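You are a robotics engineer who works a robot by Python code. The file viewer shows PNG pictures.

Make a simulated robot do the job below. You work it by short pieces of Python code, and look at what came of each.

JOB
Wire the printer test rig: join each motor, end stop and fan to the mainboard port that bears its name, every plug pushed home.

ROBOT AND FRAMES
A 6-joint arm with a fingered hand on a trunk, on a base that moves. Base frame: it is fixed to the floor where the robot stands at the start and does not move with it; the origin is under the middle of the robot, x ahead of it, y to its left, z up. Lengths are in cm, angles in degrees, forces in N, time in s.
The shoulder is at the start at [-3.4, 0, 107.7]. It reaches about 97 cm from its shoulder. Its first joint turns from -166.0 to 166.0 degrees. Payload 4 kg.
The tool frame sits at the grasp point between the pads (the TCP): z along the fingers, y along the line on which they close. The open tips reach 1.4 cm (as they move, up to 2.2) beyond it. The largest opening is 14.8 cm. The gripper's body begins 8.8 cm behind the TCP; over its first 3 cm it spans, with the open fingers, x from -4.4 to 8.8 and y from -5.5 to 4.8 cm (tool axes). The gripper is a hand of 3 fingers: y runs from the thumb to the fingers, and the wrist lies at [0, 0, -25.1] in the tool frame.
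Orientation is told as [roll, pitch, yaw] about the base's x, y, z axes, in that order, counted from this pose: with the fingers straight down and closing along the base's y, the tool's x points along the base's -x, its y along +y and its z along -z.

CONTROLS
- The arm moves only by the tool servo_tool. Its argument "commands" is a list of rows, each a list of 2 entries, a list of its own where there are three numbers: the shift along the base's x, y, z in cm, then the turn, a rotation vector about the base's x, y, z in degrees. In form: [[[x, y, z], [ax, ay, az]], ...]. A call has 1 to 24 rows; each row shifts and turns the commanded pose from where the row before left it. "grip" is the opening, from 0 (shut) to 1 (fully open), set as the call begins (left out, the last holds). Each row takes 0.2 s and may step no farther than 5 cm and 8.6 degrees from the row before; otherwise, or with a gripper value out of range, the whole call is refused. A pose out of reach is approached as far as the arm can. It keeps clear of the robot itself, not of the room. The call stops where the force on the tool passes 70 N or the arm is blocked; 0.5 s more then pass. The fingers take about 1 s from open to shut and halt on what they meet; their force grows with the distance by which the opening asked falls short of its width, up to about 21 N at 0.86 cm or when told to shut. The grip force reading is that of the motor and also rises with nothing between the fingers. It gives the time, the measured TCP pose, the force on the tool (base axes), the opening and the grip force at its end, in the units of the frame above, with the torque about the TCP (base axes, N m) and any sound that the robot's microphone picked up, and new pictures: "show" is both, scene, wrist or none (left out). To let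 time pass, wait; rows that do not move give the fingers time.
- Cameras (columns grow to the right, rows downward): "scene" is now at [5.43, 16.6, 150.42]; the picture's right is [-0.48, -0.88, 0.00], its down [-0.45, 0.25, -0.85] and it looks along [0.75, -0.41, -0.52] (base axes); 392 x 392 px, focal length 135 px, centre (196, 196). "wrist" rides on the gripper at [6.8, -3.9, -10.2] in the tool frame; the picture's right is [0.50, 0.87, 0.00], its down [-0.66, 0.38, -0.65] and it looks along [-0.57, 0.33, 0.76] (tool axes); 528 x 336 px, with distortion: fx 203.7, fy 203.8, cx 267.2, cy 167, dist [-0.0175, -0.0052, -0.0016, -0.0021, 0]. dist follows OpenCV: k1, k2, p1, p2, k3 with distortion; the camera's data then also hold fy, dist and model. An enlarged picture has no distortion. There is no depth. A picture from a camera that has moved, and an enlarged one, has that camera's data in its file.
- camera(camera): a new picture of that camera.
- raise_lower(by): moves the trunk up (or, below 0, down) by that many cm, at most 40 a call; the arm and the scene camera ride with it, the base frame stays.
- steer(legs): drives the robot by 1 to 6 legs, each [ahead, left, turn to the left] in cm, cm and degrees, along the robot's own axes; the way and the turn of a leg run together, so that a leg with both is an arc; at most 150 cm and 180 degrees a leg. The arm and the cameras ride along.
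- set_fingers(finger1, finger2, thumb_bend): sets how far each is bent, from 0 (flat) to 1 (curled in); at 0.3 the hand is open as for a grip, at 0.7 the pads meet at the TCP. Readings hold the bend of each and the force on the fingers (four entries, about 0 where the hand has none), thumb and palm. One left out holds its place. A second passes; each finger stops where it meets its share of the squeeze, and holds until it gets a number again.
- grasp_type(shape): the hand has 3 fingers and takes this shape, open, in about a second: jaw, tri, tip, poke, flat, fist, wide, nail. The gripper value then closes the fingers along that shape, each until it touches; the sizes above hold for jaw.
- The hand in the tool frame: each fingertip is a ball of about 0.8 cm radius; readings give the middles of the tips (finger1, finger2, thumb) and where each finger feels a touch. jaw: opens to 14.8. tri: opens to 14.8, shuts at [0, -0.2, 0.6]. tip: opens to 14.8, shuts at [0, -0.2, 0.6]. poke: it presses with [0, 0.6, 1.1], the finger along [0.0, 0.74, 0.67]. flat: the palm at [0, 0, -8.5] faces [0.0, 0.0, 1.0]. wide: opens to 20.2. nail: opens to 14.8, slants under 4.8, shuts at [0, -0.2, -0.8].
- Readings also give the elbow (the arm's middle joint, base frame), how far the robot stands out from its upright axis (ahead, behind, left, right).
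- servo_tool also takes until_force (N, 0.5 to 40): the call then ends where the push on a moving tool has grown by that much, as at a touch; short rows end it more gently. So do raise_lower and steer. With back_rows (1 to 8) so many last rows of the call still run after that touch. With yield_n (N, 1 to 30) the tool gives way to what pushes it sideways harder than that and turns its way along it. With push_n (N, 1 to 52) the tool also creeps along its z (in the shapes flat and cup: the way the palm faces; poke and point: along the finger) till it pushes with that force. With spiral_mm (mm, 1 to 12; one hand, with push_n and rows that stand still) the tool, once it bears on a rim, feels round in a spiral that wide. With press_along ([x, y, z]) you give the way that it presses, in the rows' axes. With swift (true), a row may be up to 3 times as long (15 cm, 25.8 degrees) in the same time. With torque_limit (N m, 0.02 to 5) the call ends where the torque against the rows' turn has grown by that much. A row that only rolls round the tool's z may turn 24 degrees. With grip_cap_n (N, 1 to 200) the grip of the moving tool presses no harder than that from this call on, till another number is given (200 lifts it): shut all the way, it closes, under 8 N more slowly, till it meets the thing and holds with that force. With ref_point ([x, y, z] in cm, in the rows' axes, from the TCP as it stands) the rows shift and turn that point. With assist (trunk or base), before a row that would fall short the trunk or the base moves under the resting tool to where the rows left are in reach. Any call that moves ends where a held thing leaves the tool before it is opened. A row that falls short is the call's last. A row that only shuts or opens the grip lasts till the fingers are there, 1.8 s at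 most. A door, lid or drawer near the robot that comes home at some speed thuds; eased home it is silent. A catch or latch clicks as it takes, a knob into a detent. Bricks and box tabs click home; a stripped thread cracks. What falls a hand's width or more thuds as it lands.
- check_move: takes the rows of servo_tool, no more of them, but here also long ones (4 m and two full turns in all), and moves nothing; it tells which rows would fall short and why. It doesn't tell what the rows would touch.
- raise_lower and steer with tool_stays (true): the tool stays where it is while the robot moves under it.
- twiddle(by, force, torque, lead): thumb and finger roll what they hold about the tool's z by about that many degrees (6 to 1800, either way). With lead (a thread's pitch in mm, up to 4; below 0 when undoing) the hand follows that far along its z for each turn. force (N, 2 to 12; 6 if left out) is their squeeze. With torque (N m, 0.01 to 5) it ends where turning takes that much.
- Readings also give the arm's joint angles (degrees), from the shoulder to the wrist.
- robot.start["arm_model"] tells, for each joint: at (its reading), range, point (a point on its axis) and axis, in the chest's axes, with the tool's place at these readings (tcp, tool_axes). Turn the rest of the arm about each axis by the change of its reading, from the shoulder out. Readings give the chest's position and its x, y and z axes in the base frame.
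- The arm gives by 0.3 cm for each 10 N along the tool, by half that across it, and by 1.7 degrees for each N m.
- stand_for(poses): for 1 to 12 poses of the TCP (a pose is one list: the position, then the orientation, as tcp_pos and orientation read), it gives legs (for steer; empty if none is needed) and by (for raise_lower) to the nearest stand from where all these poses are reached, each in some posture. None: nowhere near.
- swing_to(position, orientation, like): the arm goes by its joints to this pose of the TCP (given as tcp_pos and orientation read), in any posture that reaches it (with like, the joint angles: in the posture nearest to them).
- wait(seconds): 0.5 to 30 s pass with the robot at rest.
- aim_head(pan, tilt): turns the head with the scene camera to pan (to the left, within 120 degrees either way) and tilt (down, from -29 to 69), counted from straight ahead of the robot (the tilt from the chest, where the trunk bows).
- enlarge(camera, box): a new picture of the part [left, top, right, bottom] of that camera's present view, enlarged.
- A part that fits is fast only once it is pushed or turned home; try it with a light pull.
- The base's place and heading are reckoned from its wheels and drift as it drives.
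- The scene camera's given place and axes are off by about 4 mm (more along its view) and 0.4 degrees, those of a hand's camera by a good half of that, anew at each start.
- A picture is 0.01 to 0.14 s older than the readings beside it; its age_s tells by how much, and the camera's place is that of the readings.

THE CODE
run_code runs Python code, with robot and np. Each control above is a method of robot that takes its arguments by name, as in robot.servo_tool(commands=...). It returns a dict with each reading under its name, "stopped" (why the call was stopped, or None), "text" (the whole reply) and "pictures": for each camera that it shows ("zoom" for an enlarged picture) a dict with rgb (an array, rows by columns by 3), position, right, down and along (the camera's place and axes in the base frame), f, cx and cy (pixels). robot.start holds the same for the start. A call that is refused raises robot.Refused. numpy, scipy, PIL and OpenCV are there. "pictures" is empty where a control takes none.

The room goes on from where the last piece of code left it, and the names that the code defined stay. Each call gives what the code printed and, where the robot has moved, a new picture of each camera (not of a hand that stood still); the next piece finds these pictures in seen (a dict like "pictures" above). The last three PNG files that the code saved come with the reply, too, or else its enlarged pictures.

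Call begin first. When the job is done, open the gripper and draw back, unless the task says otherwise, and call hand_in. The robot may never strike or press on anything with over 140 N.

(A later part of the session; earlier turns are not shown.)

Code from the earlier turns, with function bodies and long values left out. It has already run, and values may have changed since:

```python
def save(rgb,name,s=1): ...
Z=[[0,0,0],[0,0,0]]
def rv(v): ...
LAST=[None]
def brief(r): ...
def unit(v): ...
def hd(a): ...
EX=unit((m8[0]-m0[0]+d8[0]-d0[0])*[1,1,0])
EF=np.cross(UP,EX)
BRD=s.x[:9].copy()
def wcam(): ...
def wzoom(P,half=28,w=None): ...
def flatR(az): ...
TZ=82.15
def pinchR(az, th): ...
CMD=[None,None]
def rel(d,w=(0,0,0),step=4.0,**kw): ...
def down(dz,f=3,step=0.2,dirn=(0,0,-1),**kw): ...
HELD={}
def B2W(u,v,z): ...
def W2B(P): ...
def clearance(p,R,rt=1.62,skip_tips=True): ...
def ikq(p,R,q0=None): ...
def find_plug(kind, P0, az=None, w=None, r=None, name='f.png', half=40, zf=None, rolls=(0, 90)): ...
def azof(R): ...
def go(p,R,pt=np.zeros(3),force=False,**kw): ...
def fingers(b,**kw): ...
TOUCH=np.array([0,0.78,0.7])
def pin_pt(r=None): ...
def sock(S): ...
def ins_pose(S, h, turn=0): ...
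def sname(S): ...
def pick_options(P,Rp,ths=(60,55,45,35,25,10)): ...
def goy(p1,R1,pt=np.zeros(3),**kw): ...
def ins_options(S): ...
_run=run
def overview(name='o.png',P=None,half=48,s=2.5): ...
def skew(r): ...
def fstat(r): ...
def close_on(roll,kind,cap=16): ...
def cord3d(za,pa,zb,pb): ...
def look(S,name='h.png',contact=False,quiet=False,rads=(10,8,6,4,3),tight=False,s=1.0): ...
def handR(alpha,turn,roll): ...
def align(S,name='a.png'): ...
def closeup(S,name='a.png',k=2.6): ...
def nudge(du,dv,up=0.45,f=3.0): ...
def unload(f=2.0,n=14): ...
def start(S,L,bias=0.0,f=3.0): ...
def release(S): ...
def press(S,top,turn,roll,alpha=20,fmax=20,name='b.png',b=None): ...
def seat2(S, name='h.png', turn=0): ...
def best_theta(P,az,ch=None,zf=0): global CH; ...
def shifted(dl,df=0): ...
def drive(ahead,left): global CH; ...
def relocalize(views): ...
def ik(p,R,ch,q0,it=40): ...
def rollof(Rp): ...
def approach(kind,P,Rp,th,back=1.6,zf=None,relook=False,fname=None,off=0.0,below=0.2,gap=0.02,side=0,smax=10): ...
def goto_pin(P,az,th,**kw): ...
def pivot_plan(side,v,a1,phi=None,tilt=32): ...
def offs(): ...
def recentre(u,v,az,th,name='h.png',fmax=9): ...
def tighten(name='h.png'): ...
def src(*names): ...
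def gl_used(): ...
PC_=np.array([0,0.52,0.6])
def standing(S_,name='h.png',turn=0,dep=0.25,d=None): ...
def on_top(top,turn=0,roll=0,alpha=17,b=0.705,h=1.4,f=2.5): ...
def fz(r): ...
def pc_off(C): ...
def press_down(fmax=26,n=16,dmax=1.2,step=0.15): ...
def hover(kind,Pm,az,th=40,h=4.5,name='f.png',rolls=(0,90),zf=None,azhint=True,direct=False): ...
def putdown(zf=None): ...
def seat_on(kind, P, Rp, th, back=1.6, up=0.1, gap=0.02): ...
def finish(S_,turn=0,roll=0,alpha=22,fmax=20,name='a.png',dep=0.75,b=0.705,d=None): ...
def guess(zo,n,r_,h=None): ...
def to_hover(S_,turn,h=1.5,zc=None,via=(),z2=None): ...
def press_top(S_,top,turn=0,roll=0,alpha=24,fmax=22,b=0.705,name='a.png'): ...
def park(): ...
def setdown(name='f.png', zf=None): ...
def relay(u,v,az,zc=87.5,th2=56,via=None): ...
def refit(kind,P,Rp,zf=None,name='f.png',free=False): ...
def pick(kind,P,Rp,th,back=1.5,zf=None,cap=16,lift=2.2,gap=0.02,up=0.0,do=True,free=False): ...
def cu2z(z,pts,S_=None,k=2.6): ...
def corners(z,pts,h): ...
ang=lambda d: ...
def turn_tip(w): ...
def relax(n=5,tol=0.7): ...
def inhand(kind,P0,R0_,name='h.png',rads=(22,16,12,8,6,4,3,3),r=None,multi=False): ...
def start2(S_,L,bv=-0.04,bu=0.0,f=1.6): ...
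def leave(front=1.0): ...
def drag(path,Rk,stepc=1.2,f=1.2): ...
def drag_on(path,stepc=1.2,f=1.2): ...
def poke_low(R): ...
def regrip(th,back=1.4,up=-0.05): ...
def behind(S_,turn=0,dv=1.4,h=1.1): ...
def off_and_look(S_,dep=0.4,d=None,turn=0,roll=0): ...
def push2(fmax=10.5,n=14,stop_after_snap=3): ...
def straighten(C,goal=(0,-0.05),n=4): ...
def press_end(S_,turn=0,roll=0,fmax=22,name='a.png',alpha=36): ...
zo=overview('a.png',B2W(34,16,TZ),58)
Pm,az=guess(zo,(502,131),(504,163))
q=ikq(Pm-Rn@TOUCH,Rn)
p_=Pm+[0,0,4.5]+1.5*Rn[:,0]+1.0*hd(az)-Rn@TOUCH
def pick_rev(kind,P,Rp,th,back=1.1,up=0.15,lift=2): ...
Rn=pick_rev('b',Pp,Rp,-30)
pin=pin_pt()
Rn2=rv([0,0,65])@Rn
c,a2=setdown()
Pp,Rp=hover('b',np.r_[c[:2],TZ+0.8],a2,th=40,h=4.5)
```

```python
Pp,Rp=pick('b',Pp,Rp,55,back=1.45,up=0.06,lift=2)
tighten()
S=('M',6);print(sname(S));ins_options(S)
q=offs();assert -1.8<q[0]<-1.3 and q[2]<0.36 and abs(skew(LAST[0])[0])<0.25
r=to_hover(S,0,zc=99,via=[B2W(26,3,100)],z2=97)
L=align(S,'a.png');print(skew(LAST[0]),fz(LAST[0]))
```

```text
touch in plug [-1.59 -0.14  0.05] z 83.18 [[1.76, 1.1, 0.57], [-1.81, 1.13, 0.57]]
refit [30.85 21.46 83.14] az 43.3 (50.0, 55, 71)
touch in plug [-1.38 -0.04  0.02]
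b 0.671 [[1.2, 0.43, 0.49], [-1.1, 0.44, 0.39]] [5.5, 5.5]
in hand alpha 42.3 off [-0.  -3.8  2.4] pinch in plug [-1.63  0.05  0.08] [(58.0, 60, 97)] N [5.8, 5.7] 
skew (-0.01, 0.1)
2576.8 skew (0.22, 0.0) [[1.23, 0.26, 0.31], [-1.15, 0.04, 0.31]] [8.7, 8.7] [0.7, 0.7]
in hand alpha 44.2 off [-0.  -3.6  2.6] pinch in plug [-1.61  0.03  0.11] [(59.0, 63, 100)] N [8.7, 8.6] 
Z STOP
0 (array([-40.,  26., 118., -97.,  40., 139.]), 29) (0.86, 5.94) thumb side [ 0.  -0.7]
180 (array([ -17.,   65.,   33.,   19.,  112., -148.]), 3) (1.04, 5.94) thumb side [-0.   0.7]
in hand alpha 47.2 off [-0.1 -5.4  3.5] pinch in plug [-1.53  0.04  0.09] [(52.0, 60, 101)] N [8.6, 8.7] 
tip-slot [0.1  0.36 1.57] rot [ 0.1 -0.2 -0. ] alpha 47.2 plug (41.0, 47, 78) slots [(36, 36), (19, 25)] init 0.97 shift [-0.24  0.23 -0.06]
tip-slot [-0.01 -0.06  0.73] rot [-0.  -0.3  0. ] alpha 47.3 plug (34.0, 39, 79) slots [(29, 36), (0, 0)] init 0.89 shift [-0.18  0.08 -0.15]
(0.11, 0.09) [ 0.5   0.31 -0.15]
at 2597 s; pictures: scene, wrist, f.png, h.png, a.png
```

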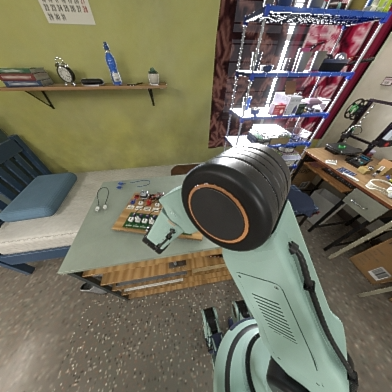

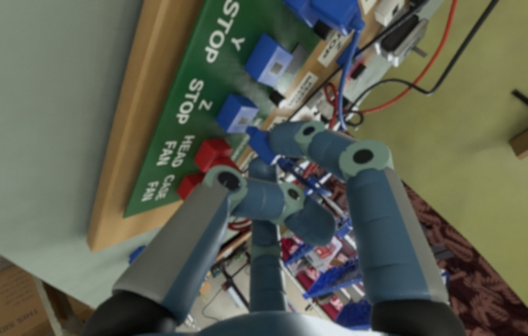

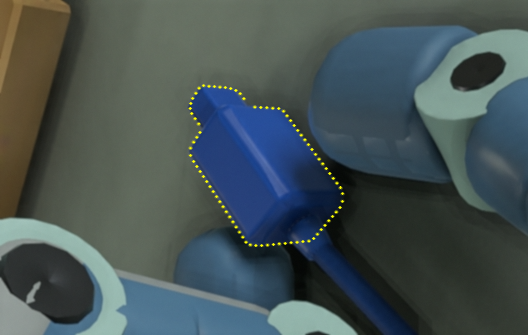

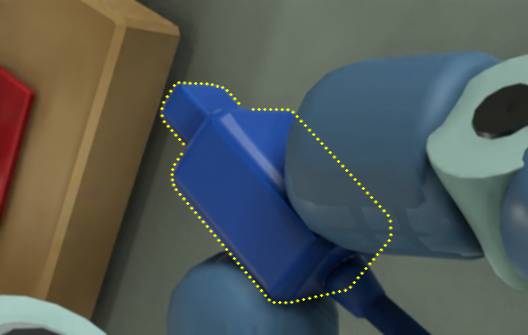

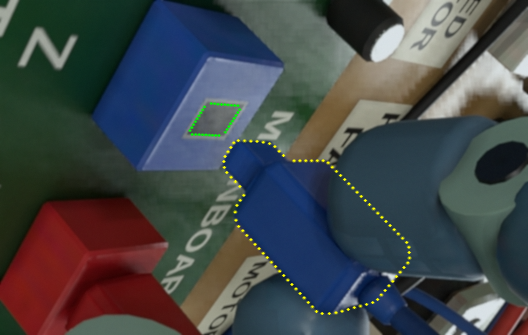

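```python
z=start2(S,L,bv=0.0)
```

```text
push [(88.3, 1.9)] F uv [ 0.1 -0.5] skew (0.11, 0.09) [9.1, 9.1]
beyond rim by 0.17
at 2600 s; pictures: scene, wrist, a.png
```

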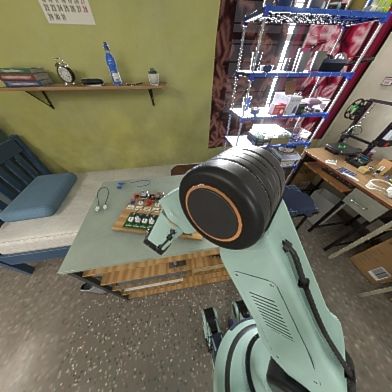

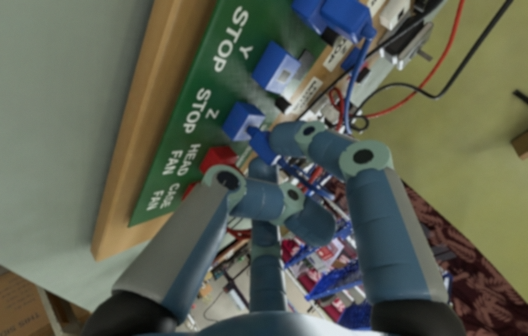

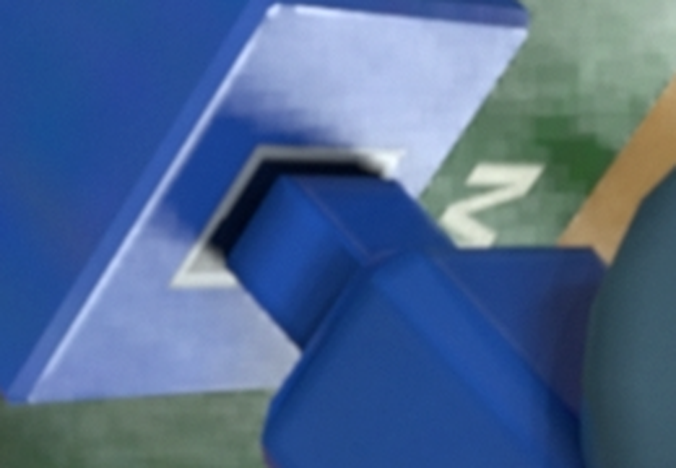

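```python
z=nudge(-0.02,-0.14,f=1.8)
```

```text
push [(88.45, -0.1), (88.4, 1.1), (88.32, 1.7), (88.27, 2.5)] F uv [-0. -0.] skew (0.11, 0.09) [9.3, 9.2]
at 2606 s; pictures: scene, wrist, a.png
```

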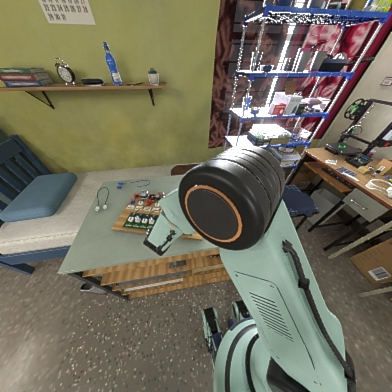

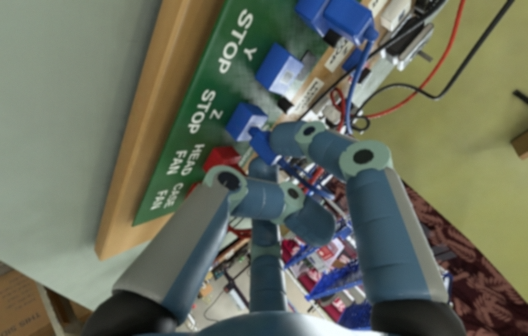

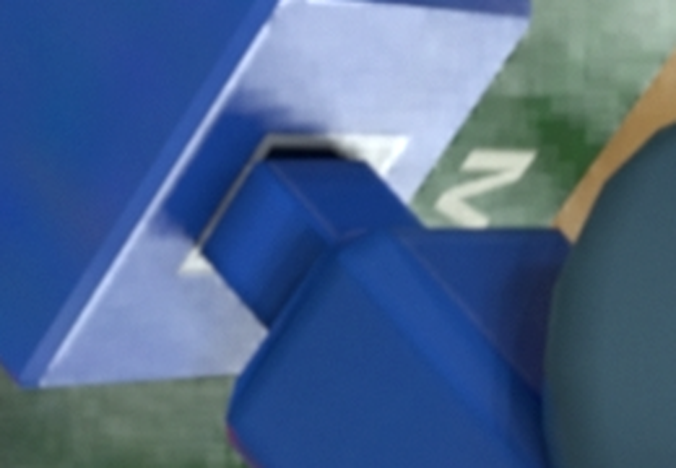

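```python
_run([[list(0.05*EF),[0,0,0]],Z,Z,Z],gain=0);print(fz(LAST[0]))
ok=push2(5,4,2);z=closeup(S)
```

```text
[-0.3   0.29  3.01]
push [(88.09, 3.0, -0.5), (88.22, 4.5, -0.7), (88.19, 5.1, -0.5)] F uv [ 0.3 -0.5] skew (-0.04, 0.11) [9.7, 9.7] no snap
at 2610 s; pictures: scene, wrist, a.png
```

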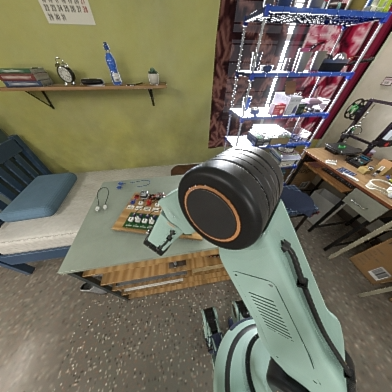

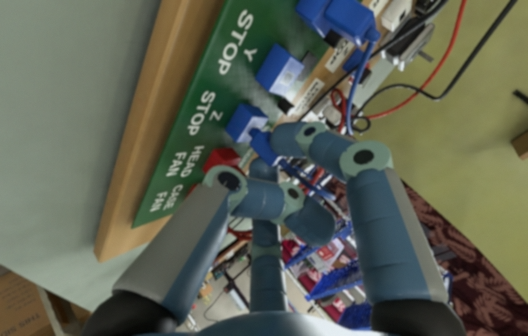

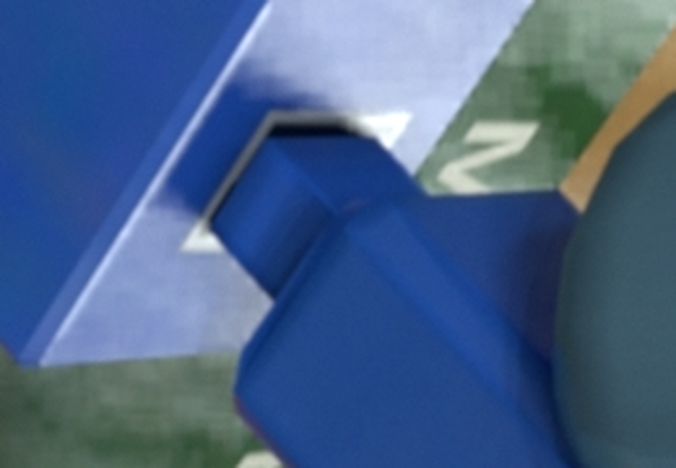

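```python
ok=push2(9.8,11,2);z=closeup(S)
```

```text
[ heard: snap ]
push [(87.98, 5.9, -0.6), (87.9, 6.5, -1.4), (87.85, 7.4, -1.0), (87.85, 8.5, -1.5), (87.68, 9.6, -1.4), (87.61, 9.6, -1.3), (87.58, 9.3, -1.3), (87.45, 7.4, -1.2), (87.3, 6.9, -1.0), (87.25, 7.5, -1.0), (87.24, 7.6, -0.6)] F uv [ 0.1 -0.6] skew (-0.02, 0.18) [10.2, 9.8] snap
at 2621 s; pictures: scene, wrist, a.png
```

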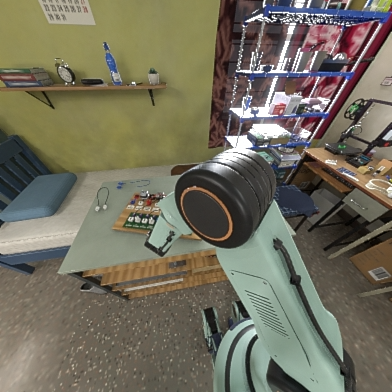

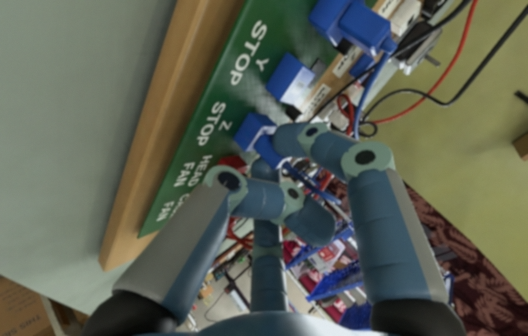

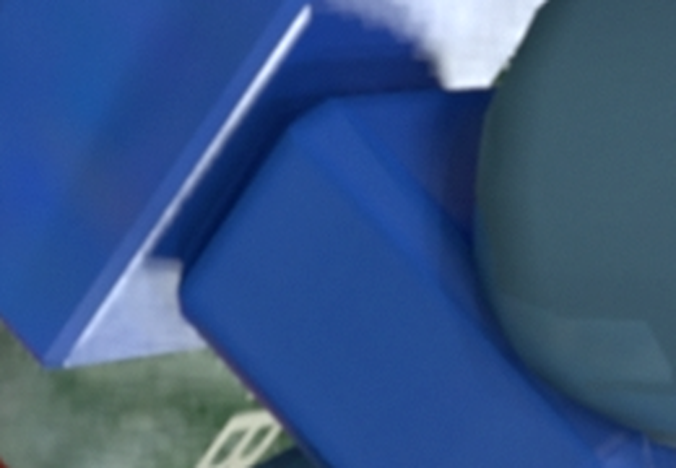

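```python
finish(S,alpha=22,fmax=18,d=np.array([-0.24,0.2,0]),name='h.png')
leave()
goy([44,-60,106],pinchR(150,0),step=3.5)
zo=overview('a.png',B2W(24,8,TZ),60)
```

```text
hand-based minus vision-based top [-0.07  0.11]
[[0.91, 0.53, 0.67], [-0.85, 0.46, 0.62]] [0.0, 0.0]
touch True PC-top [-0.05  0.1   0.54] [0.4, 1.1, 1.8] [[0.66, 0.47, 0.52], [-0.88, 0.39, 0.69]] [1.9, 0.1]
[(-0.03, 4.9), (-0.11, 4.4), (-0.2, 7.4), (0.03, 7.9), (0.01, 13.5), (0.09, 13.6), (0.07, 18.2)] Fuv [ 4.5 -2.4] [[0.78, 0.38, 0.56], [-0.85, 0.48, 0.59]] [5.6, 15.4]
[ 0.08 -0.02  0.47]
at 2664 s; pictures: scene, wrist, h.png, b.png, a.png
```

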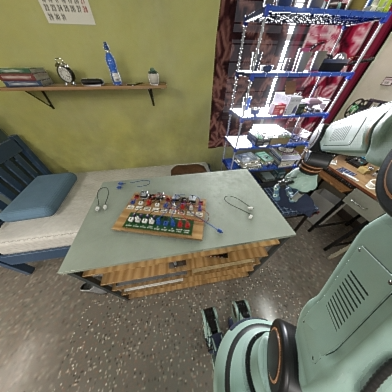

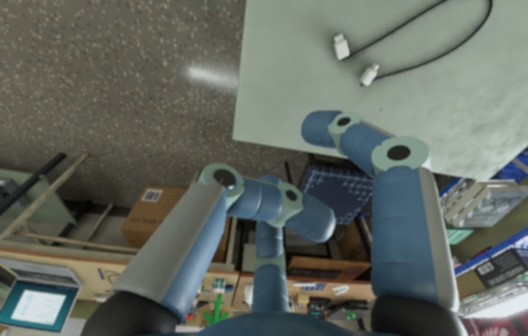

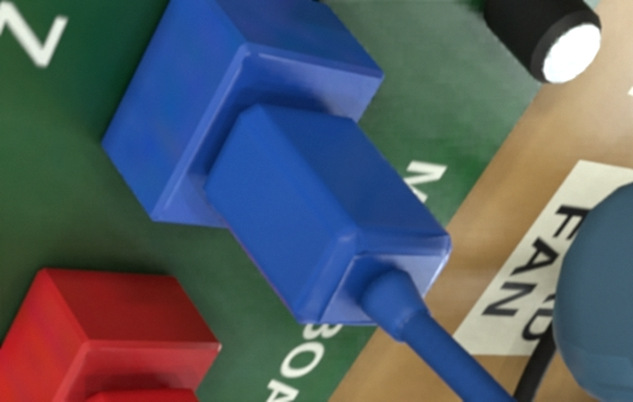

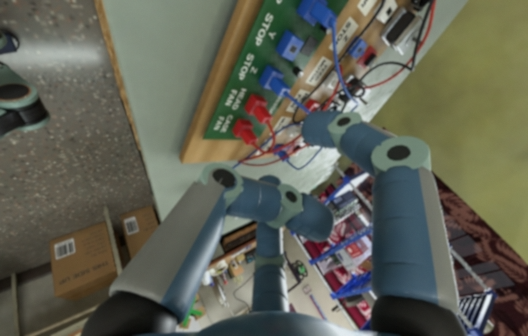

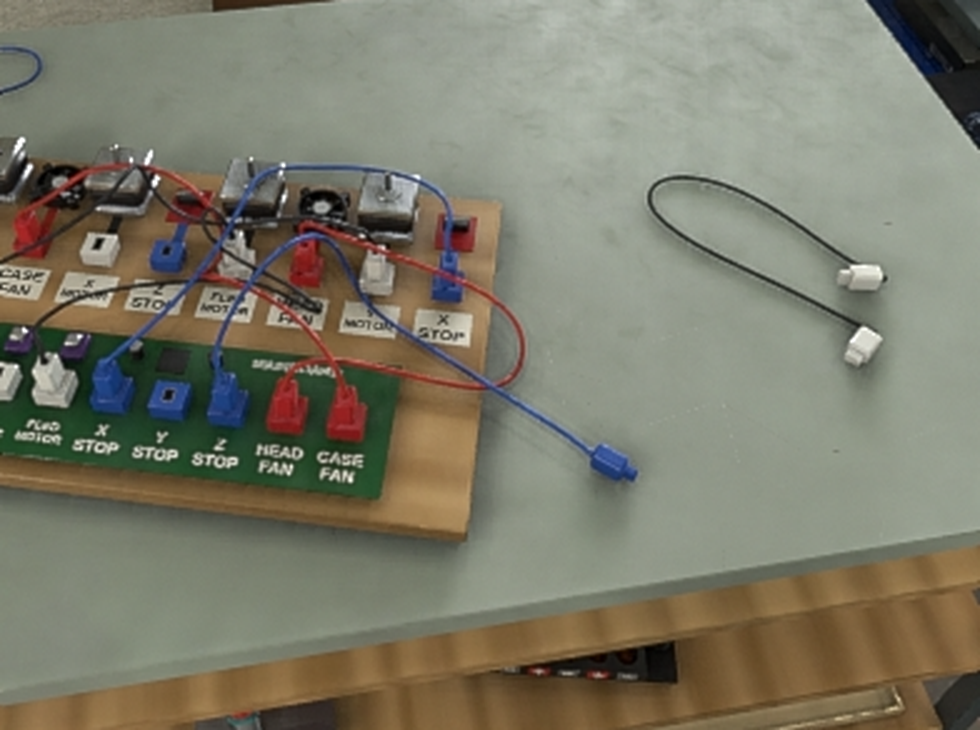

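```python
T=B2W(-2,10,88);VW=[]
fingers(0.45)
for dpos in (B2W(-12,2,103),B2W(10,4,104)):
    d=unit(T-dpos);azl=np.degrees(np.arctan2(d[1],d[0]));off=np.degrees(np.arccos(-d[2]))
    for a_,o_ in ((azl,off),):
        # keep the fingers high: aim so that the target is in the upper part of the picture
        Rt=handR(28,0,0) if dpos@EX<T@EX else rv([0,0,0])@pinchR(BRD[2]-90+10,15)
    print(dpos,azl,off)
Rt=handR(30,0,0);goy(B2W(-1,14,99)-Rt@PC_,Rt,PC_,step=3);va=wcam();za=wzoom(T,150,va);print(W2B(va['position']));save(za['rgb'],'a.png',1.9)
Rt=handR(10,0,0);goy(B2W(6,14,102)-Rt@PC_,Rt,PC_,step=3);vb=wcam();zb=wzoom(T,150,vb);print(W2B(vb['position']));save(zb['rgb'],'b.png',1.9)
```

```text
[ 74.61   1.58 103.  ] -79.13921377964643 40.489039427861485
[ 66.12 -18.81 104.  ] 35.63592678918552 39.98069050753484
[ -7.61   4.94 106.15]
[ -0.82   7.61 111.82]
at 2670 s; pictures: scene, wrist, a.png, b.png
```

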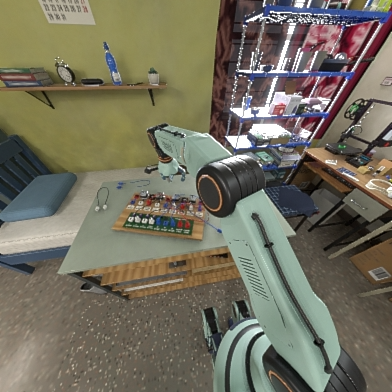

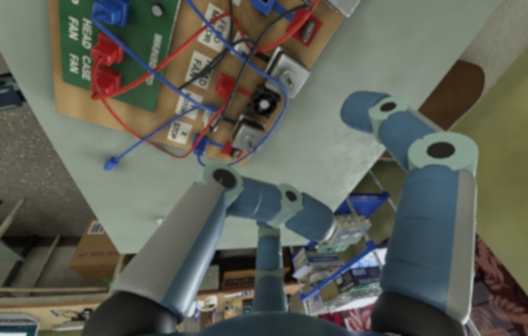

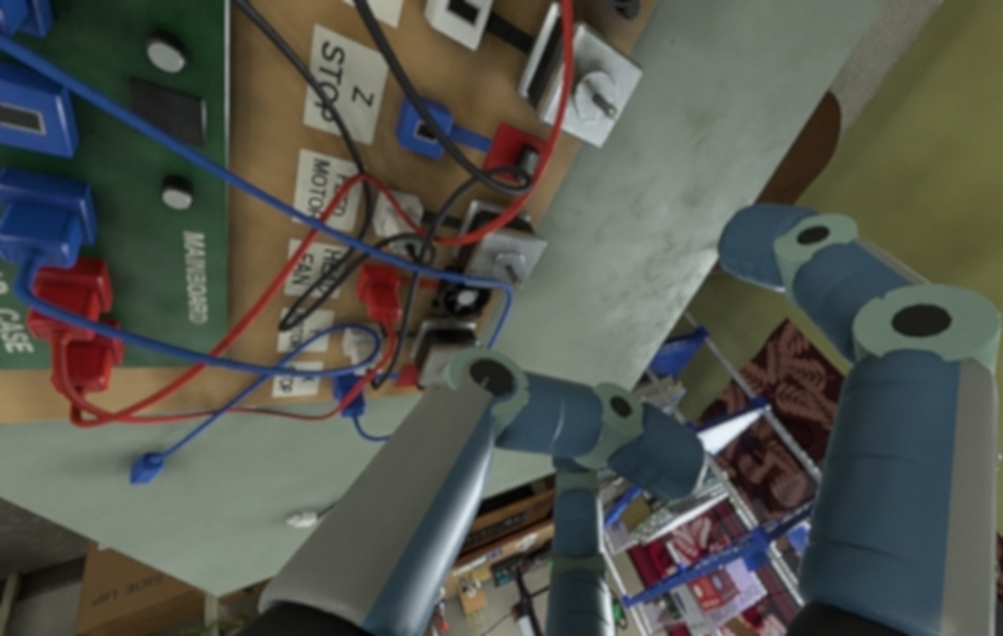

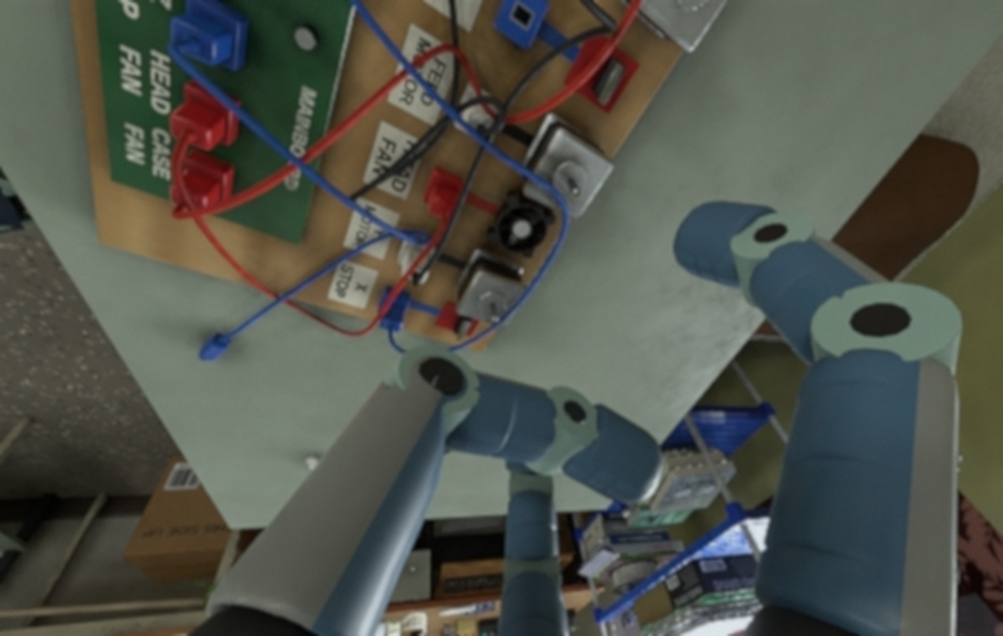

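```python
Pm,az=guess(zo,(636,477),(592,453))
fingers(0.605)
Pp,Rp=hover('b',Pm,az,th=35,h=4.0)
pick_options(Pp,Rp,ths=(58,54,50,45))
```

```text
guess [ 52.73 -36.97  82.85] [32.31  0.62 82.85] -144
plug mid [ 52.36 -37.01  83.06] az -142.5 pitch -1.3 roll -2.3 [(53.0, 56, 56)]
58 (array([-16.,  52.,  77., -28.,  96., -19.]), 19) (0.84, 0.45)
54 (array([-15.,  49.,  80., -27.,  92., -19.]), 23) (1.25, 0.6)
50 (array([-15.,  46.,  83., -26.,  87., -19.]), 28) (1.51, 0.75)
45 (array([-14.,  43.,  87., -25.,  82., -20.]), 33) (1.88, 0.93)
at 2677 s; pictures: scene, wrist, f.png
```

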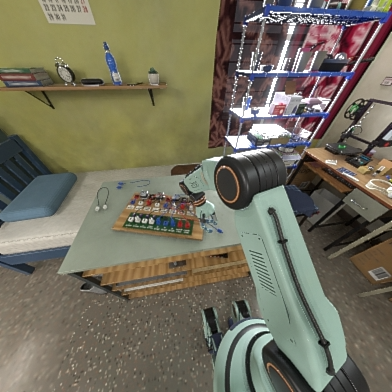

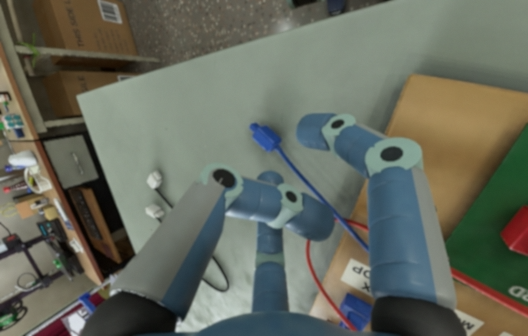

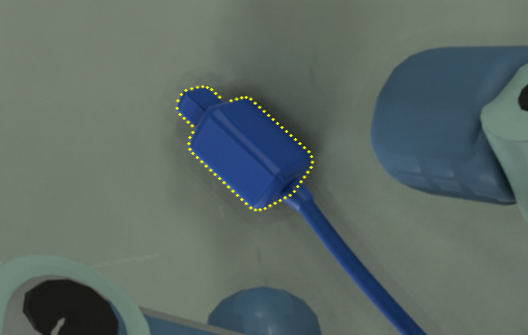

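```python
Pp,Rp=pick('b',Pp,Rp,55,back=1.45,up=0.08,lift=2)
tighten()
S=('D',4);print(sname(S));ins_options(S)
```

```text
touch in plug [-1.57  0.07 -0.01] z 83.06 [[1.89, 1.07, 0.52], [-1.81, 1.06, 0.6]]
refit [32.46  0.5  83.09] az -142.9 (47.0, 53, 72)
touch in plug [-1.36 -0.12  0.  ]
b 0.671 [[1.2, 0.26, 0.57], [-1.22, 0.36, 0.37]] [6.3, 6.3]
in hand alpha 36.0 off [ 0.  -1.1  1.6] pinch in plug [-1.39  0.02  0.21] [(51.0, 53, 96)] N [6.2, 6.3] 
skew (-0.14, 0.23)
2693.5 skew (-0.04, 0.06) [[1.22, 0.07, 0.37], [-1.16, 0.11, 0.31]] [9.2, 9.1] [0.7, 0.7]
in hand alpha 37.7 off [-0.  -1.6  0.4] pinch in plug [-1.4  -0.    0.22] [(51.0, 54, 96)] N [9.1, 9.2] 
Z STOP
0 (array([-33.,  41.,  83., -62.,  37.,  97.]), 64) (0.97, 5.67) thumb side [ 0.  -0.8]
180 None (0.97, 5.67) thumb side [-0.   0.8]
at 2694 s; pictures: scene, wrist, f.png, h.png
```

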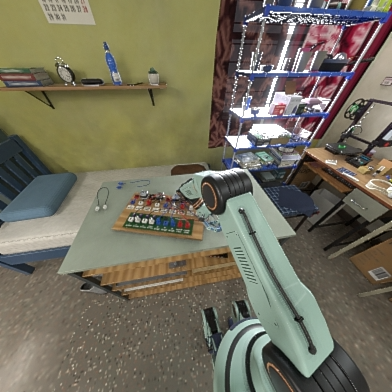

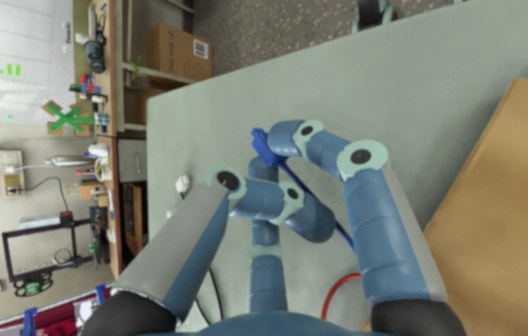

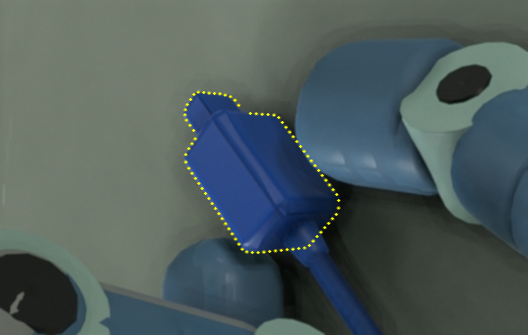

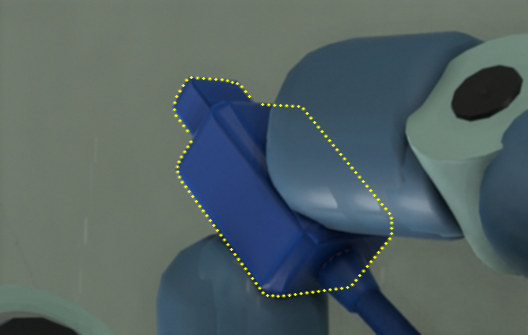

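```python
r=to_hover(S,0,h=7,zc=102,via=[B2W(17,11,106)],z2=103)
v2=wcam();zw=wzoom(sock(S)+[0,0,2.5],100,v2);save(zw['rgb'],'a.png',1.7)
```

```text
in hand alpha 39.5 off [-0.1 -4.6  2.3] pinch in plug [-1.37  0.03  0.2 ] [(48.0, 55, 97)] N [9.0, 8.9]
at 2708 s; pictures: scene, wrist, a.png
```

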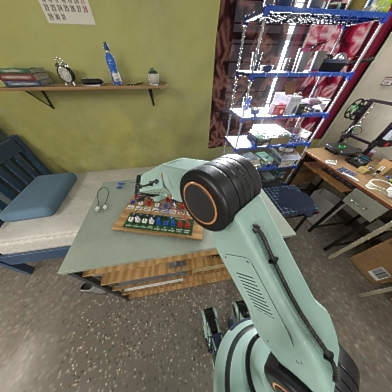

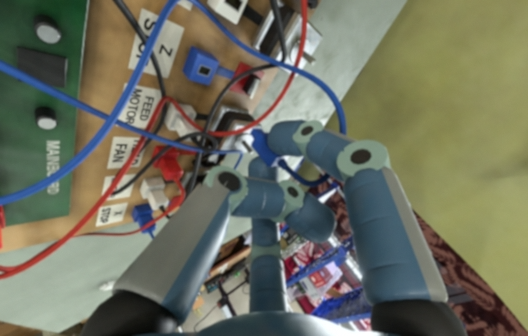

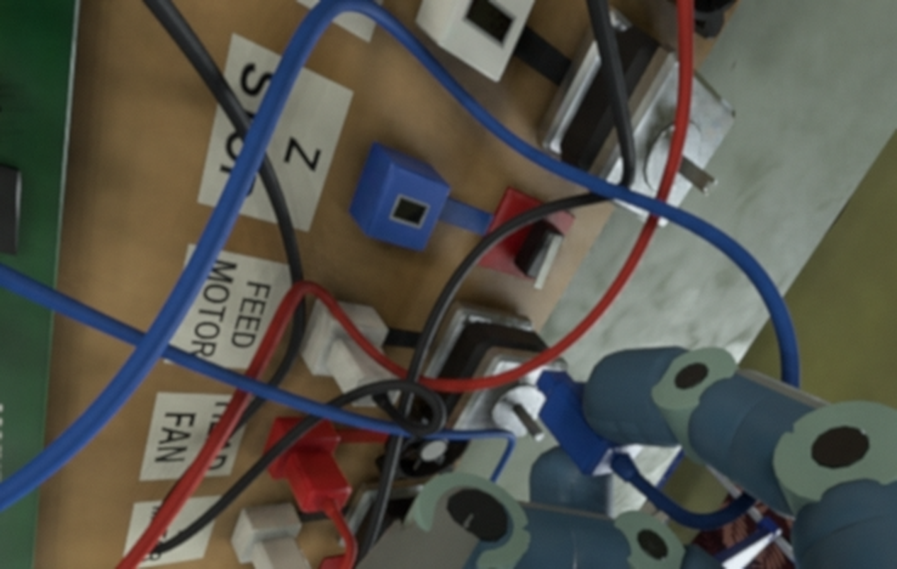

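```python
print('black');Xb=cord3d(zw,np.array([(600,198),(540,212),(490,240),(462,272),(430,320),(412,380)])/1.7,zb,np.array([(612,28),(590,35),(555,52),(520,90),(495,125),(470,175),(445,235),(420,280)])/1.9)
print('red');Xr=cord3d(zw,np.array([(660,210),(630,270),(590,320),(535,362),(470,385),(420,380),(360,345),(305,288)])/1.7,zb,np.array([(637,0),(615,40),(580,85),(540,112),(505,120),(485,105),(470,70),(455,47)])/1.9)
print(W2B(v2['position']));save(zw['rgb'],'a.png',0.5)
```

```text
black
[-2.68 16.33 87.51] miss 1.25
[-1.73 16.21 85.94] miss 0.01
[-0.27 14.97 85.83] miss 0.01
[ 0.92 14.29 86.1 ] miss 0.01
[ 2.64 13.63 86.5 ] miss 0.01
[ 4.22 13.01 87.72] miss 0.01
red
[-3.71 15.71 90.16] miss 1.02
[-2.61 15.28 90.93] miss 0.01
[-0.82 15.2  90.78] miss 0.01
[ 1.21 14.72 90.26] miss 0.01
[ 2.96 13.73 89.36] miss 0.02
[ 3.77 12.83 88.26] miss 0.01
[ 2.33 10.04 88.82] miss 0.00
[ 2.58  9.84 85.93] miss 0.19
[ -5.59   2.11 100.32]
at 2708 s; pictures: a.png
```

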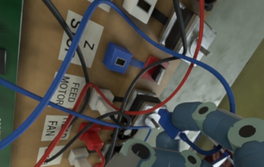

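```python
p_,R_=ins_pose(S,1.4,0);p_=p_+np.array([-0.2,0.22,0])-0.05*EX
r=go(p_,R_,step=0.7,until_force=3,force=True);brief(r)
inhand('b',HELD['P'],HELD['R'],None,multi=True)
L=look(S,'a.png',s=1.4,tight=True)
```

```text
tcp [77.88, -13.54, 89.27] o [39.5, 2.0, -113.1] F [0.0, -0.3, 0.3] w 3.8 gf 9.5 J [-33.0, 37.8, 0.0, 86.1, -66.1, 33.7, 97.9] stop None
in hand alpha 40.3 off [-0.  -2.8  1.1] pinch in plug [-1.35  0.03  0.19] [(48.0, 56, 97)] N [8.8, 9.0] 
tip-slot [0.01 0.12 1.53] rot [-0.7  0.3  2.1] alpha 40.2 plug (38.0, 45, 75) slots [(36, 36), (36, 36)] init 0.96 shift [-0.2   0.21 -0.04]
at 2712 s; pictures: scene, wrist, a.png
```

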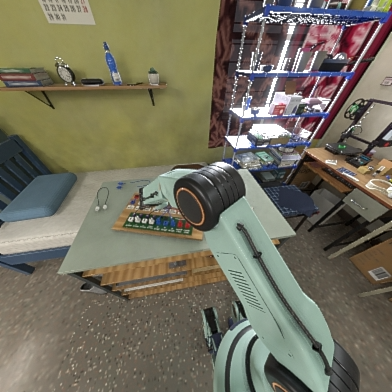

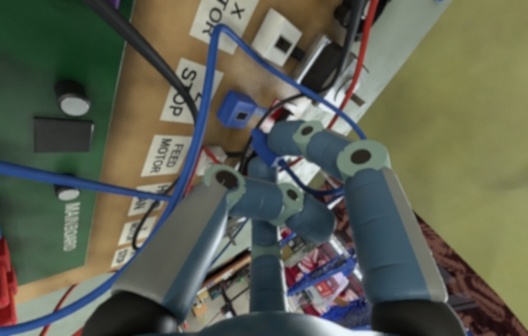

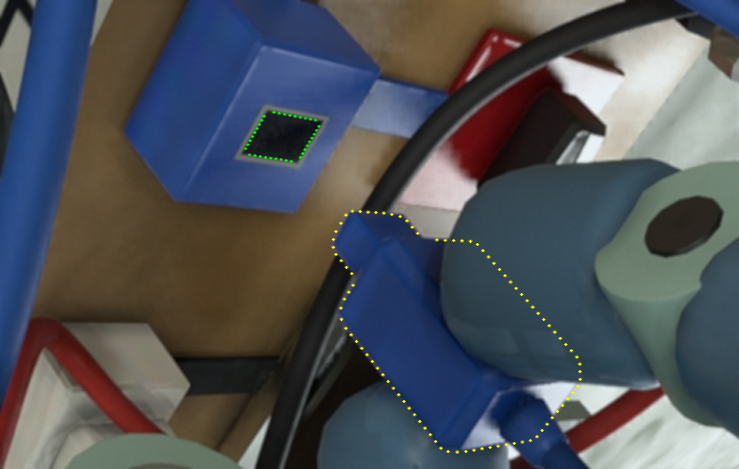

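```python
L=align(S,'h.png');print(skew(LAST[0]))
z=start2(S,L,bv=-0.02)
```

```text
tip-slot [0.01 0.12 1.53] rot [-0.7  0.3  2.1] alpha 40.1 plug (38.0, 45, 76) slots [(36, 36), (36, 36)] init 0.95 shift [-0.2   0.21 -0.04]
tip-slot [-0.02 -0.04  0.52] rot [-0.1 -0.3  0.1] alpha 40.1 plug (26.0, 30, 75) slots [(31, 31), (36, 36)] init 0.91 shift [-0.2   0.1   0.03]
(-0.04, 0.06)
push [(87.68, 1.0), (87.58, 2.4)] F uv [-0.5 -0. ] skew (-0.04, 0.06) [9.6, 9.5]
beyond rim by 0.28
at 2718 s; pictures: scene, wrist, h.png, a.png
```

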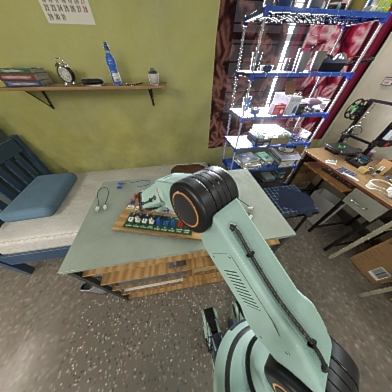

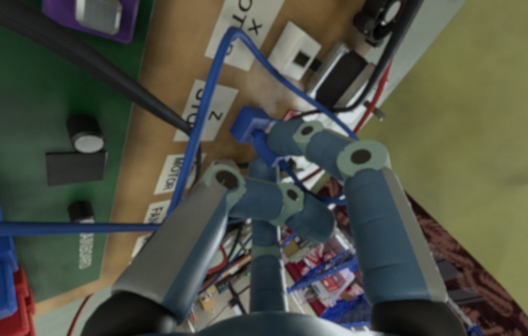

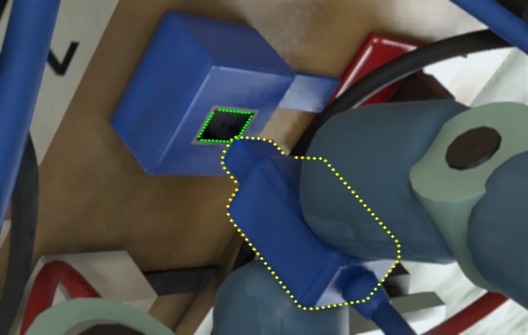

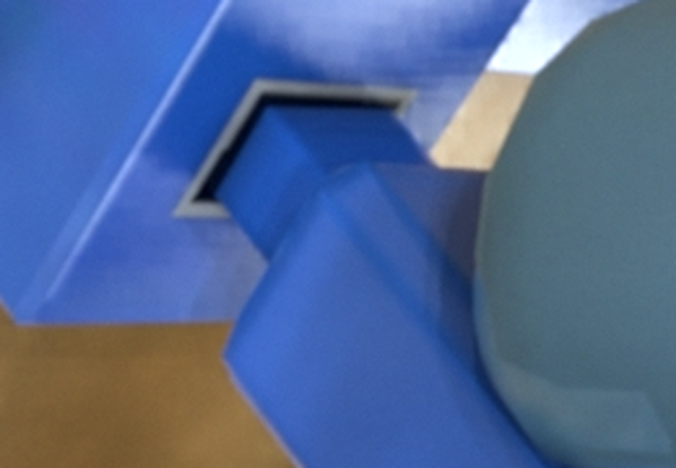

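```python
_run([[list(-0.03*EF),[0,0,0]],Z,Z],gain=0)
ok=push2(5.5,5,2);z=closeup(S)
```

```text
push [(87.57, 2.0, -0.3), (87.49, 2.9, -0.3), (87.46, 4.5, -0.3), (87.44, 5.2, -1.2), (87.41, 6.3, -1.3)] F uv [ 0.  -1.3] skew (-0.04, 0.06) [10.1, 10.1] no snap
at 2724 s; pictures: scene, wrist, a.png
```

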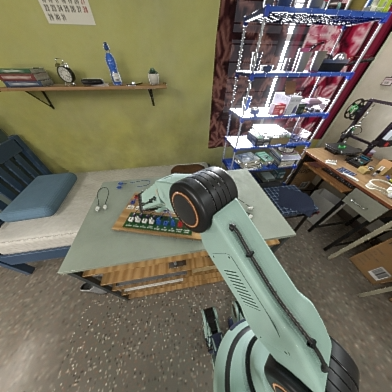

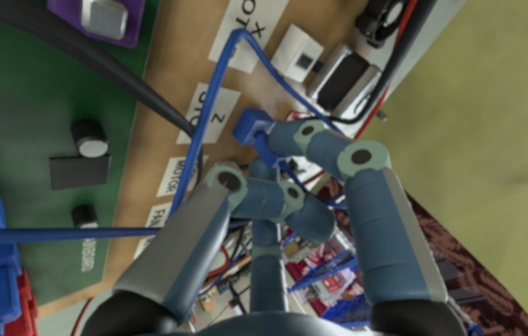

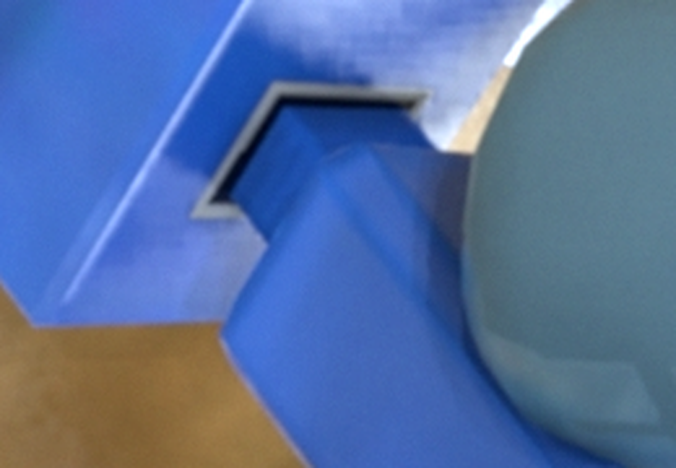

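```python
ok=push2(10,10,2);z=closeup(S)
```

```text
push [(87.37, 6.6, -1.4), (87.33, 7.6, -1.9), (87.32, 7.5, -2.1), (86.98, 5.4, -2.2), (86.97, 6.3, -1.9), (86.97, 7.5, -2.5), (86.95, 8.4, -2.1), (86.89, 9.6, -2.4), (86.72, 9.6, -2.1), (86.82, 10.0, -1.5)] F uv [ 0.4 -1.5] skew (-0.01, 0.23) [10.4, 10.5] no snap
at 2737 s; pictures: scene, wrist, a.png
```

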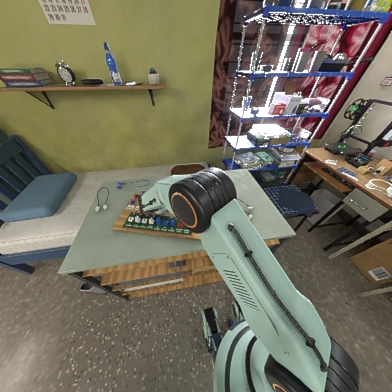

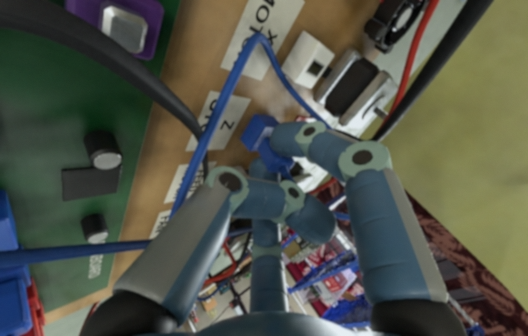

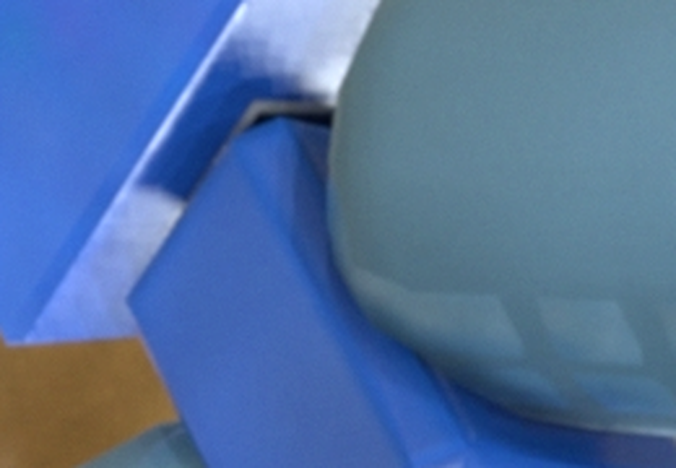

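```python
unload(5.0)
for i in range(3):
    r=_run([[list(0.1*EF),[0,0,0]],Z,Z,Z],gain=0);F=fz(r);print(np.round([F@EX,F@EF,F[2]],1))
z=closeup(S,'b.png')
Pp,Rp,top,Cs=off_and_look(S,d=np.array([-0.2,0.18,-0.02]))
```

```text
[ 0.1 -1.6  3.3]
[-0.5 -2.3  3.3]
[ 0.  -2.6  2.9]
depth 0.20 rot [14.1 -2.3 -0.6] top uvz [-0.21 -0.62  2.73] [(35.0, 36, 58)]
at 2748 s; pictures: scene, wrist, b.png, h.png
```

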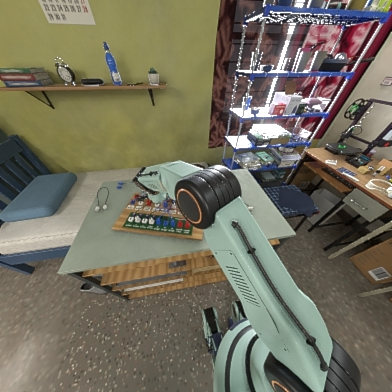

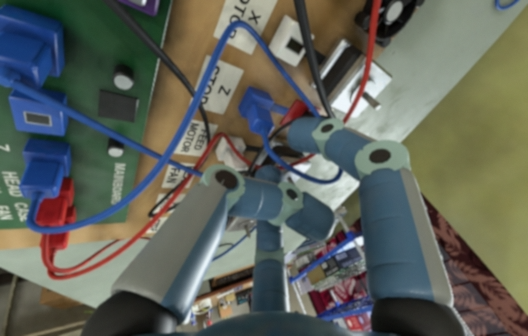

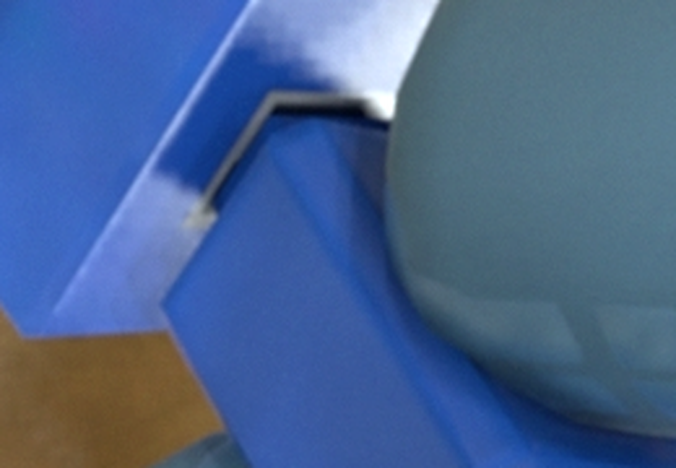

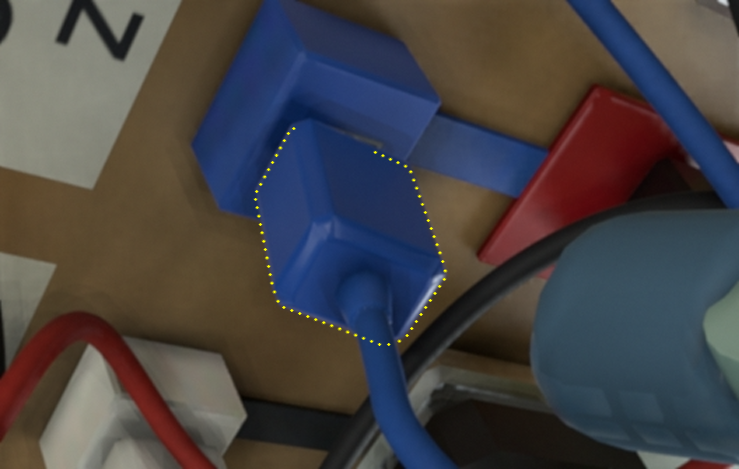

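```python
def straighten(C,goal=(0,-0.03),n=5):
    e0=pc_off(C);d0=-((e0[0]-goal[0])*EX+(e0[1]-goal[1])*EF)/n
    for i in range(n):
        F=fz(LAST[0]);d=d0.copy();d[2]=-0.08 if F[2]<3 else (0.05 if F[2]>6 else 0)
        r=_run([[list(d/2),[0,0,0]]]*2+[Z,Z,Z],gain=0);F=fz(r);print(np.round([F@EX,F@EF,F[2]],1),r['finger forces'][:2],pc_off(C))
r=on_top(top)
r=press_down(3.0,n=5,step=0.1)
straighten(Cs)
zz=wzoom(sock(S)+[0,0,1.6],36);save(zz['rgb'],'a.png',1.4)
```

```text
[[0.78, 0.43, 0.66], [-0.79, 0.46, 0.59]] [0.0, 0.0]
touch True PC-top [0.   0.02 1.24] [-0.5, 0.0, 2.2] [[0.78, 0.43, 0.66], [-0.67, 0.32, 0.59]] [0.1, 0.0]
[(0.09, 1.9), (0.2, 1.2), (0.36, 1.6), (0.41, 1.2), (0.49, 0.7)] Fuv [ 0.2 -0.2] [[0.74, 0.44, 0.58], [-0.67, 0.32, 0.59]] [0.0, 0.0]
[ 0.2 -0.2  0.8] [0.0, 0.0] [-0.25 -0.43  3.32]
[ 0.2 -0.4  1. ] [0.0, 0.0] [-0.18 -0.25  3.25]
[ 0.2 -0.5  2. ] [0.0, 2.9] [-0.01 -0.26  3.38]
[ 1.  -0.8  4. ] [1.8, 1.5] [-0.11 -0.35  3.19]
[-0.4 -0.4  2.7] [4.4, 0.0] [-0.   -0.02  3.28]
at 2767 s; pictures: scene, wrist, a.png
```

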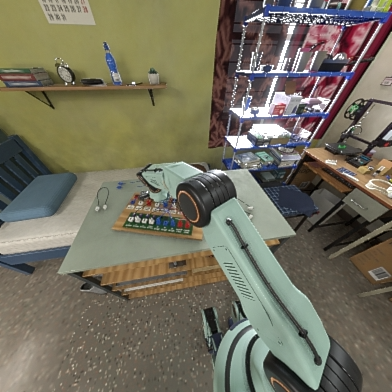

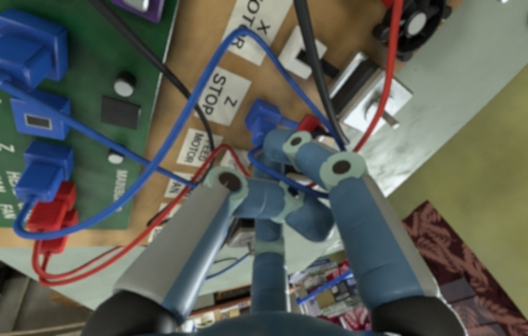

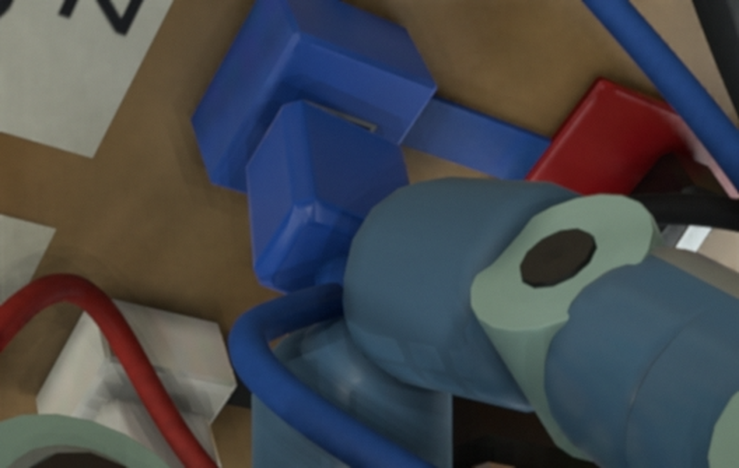

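```python
_run([[[0,0,0.15],[0,0,0]]]*2+[Z],gain=0)
d=-0.6*EF-0.15*EX;_run([[list(d/3),[0,0,0]]]*3+[Z,Z],gain=0);print(pc_off(Cs),fz(LAST[0]))
r=press_down(3.5,n=9,step=0.1);print(pc_off(Cs))
zz=wzoom(sock(S)+[0,0,1.6],36);save(zz['rgb'],'b.png',1.2)
straighten(Cs)
zz=wzoom(sock(S)+[0,0,1.6],36);save(zz['rgb'],'a.png',1.2)
```

```text
[-0.2  -0.66  3.34] [ 0.06 -0.35 -0.03]
[(-0.01, 0.5), (-0.06, 0.7), (0.17, 0.8), (0.19, 1.9), (0.18, 3.9)] Fuv [0.1 0.4] [[0.79, 0.43, 0.68], [-0.73, 0.35, 0.58]] [0.0, 3.0]
[-0.12 -0.79  3.16]
[-0.  -0.6  3.8] [0.0, 1.7] [-0.18 -0.71  3.07]
[ 0.1 -0.8  4.6] [3.8, 2.0] [ 0.08 -0.47  3.33]
[1.2 0.2 5.6] [0.6, 6.5] [ 0.16 -0.38  3.26]
[ 0.9 -0.4  4.4] [1.1, 1.5] [-0.05 -0.27  3.  ]
[ 0.3 -0.3  4.4] [2.5, 0.0] [0.06 0.05 2.92]
at 2784 s; pictures: scene, wrist, b.png, a.png
```

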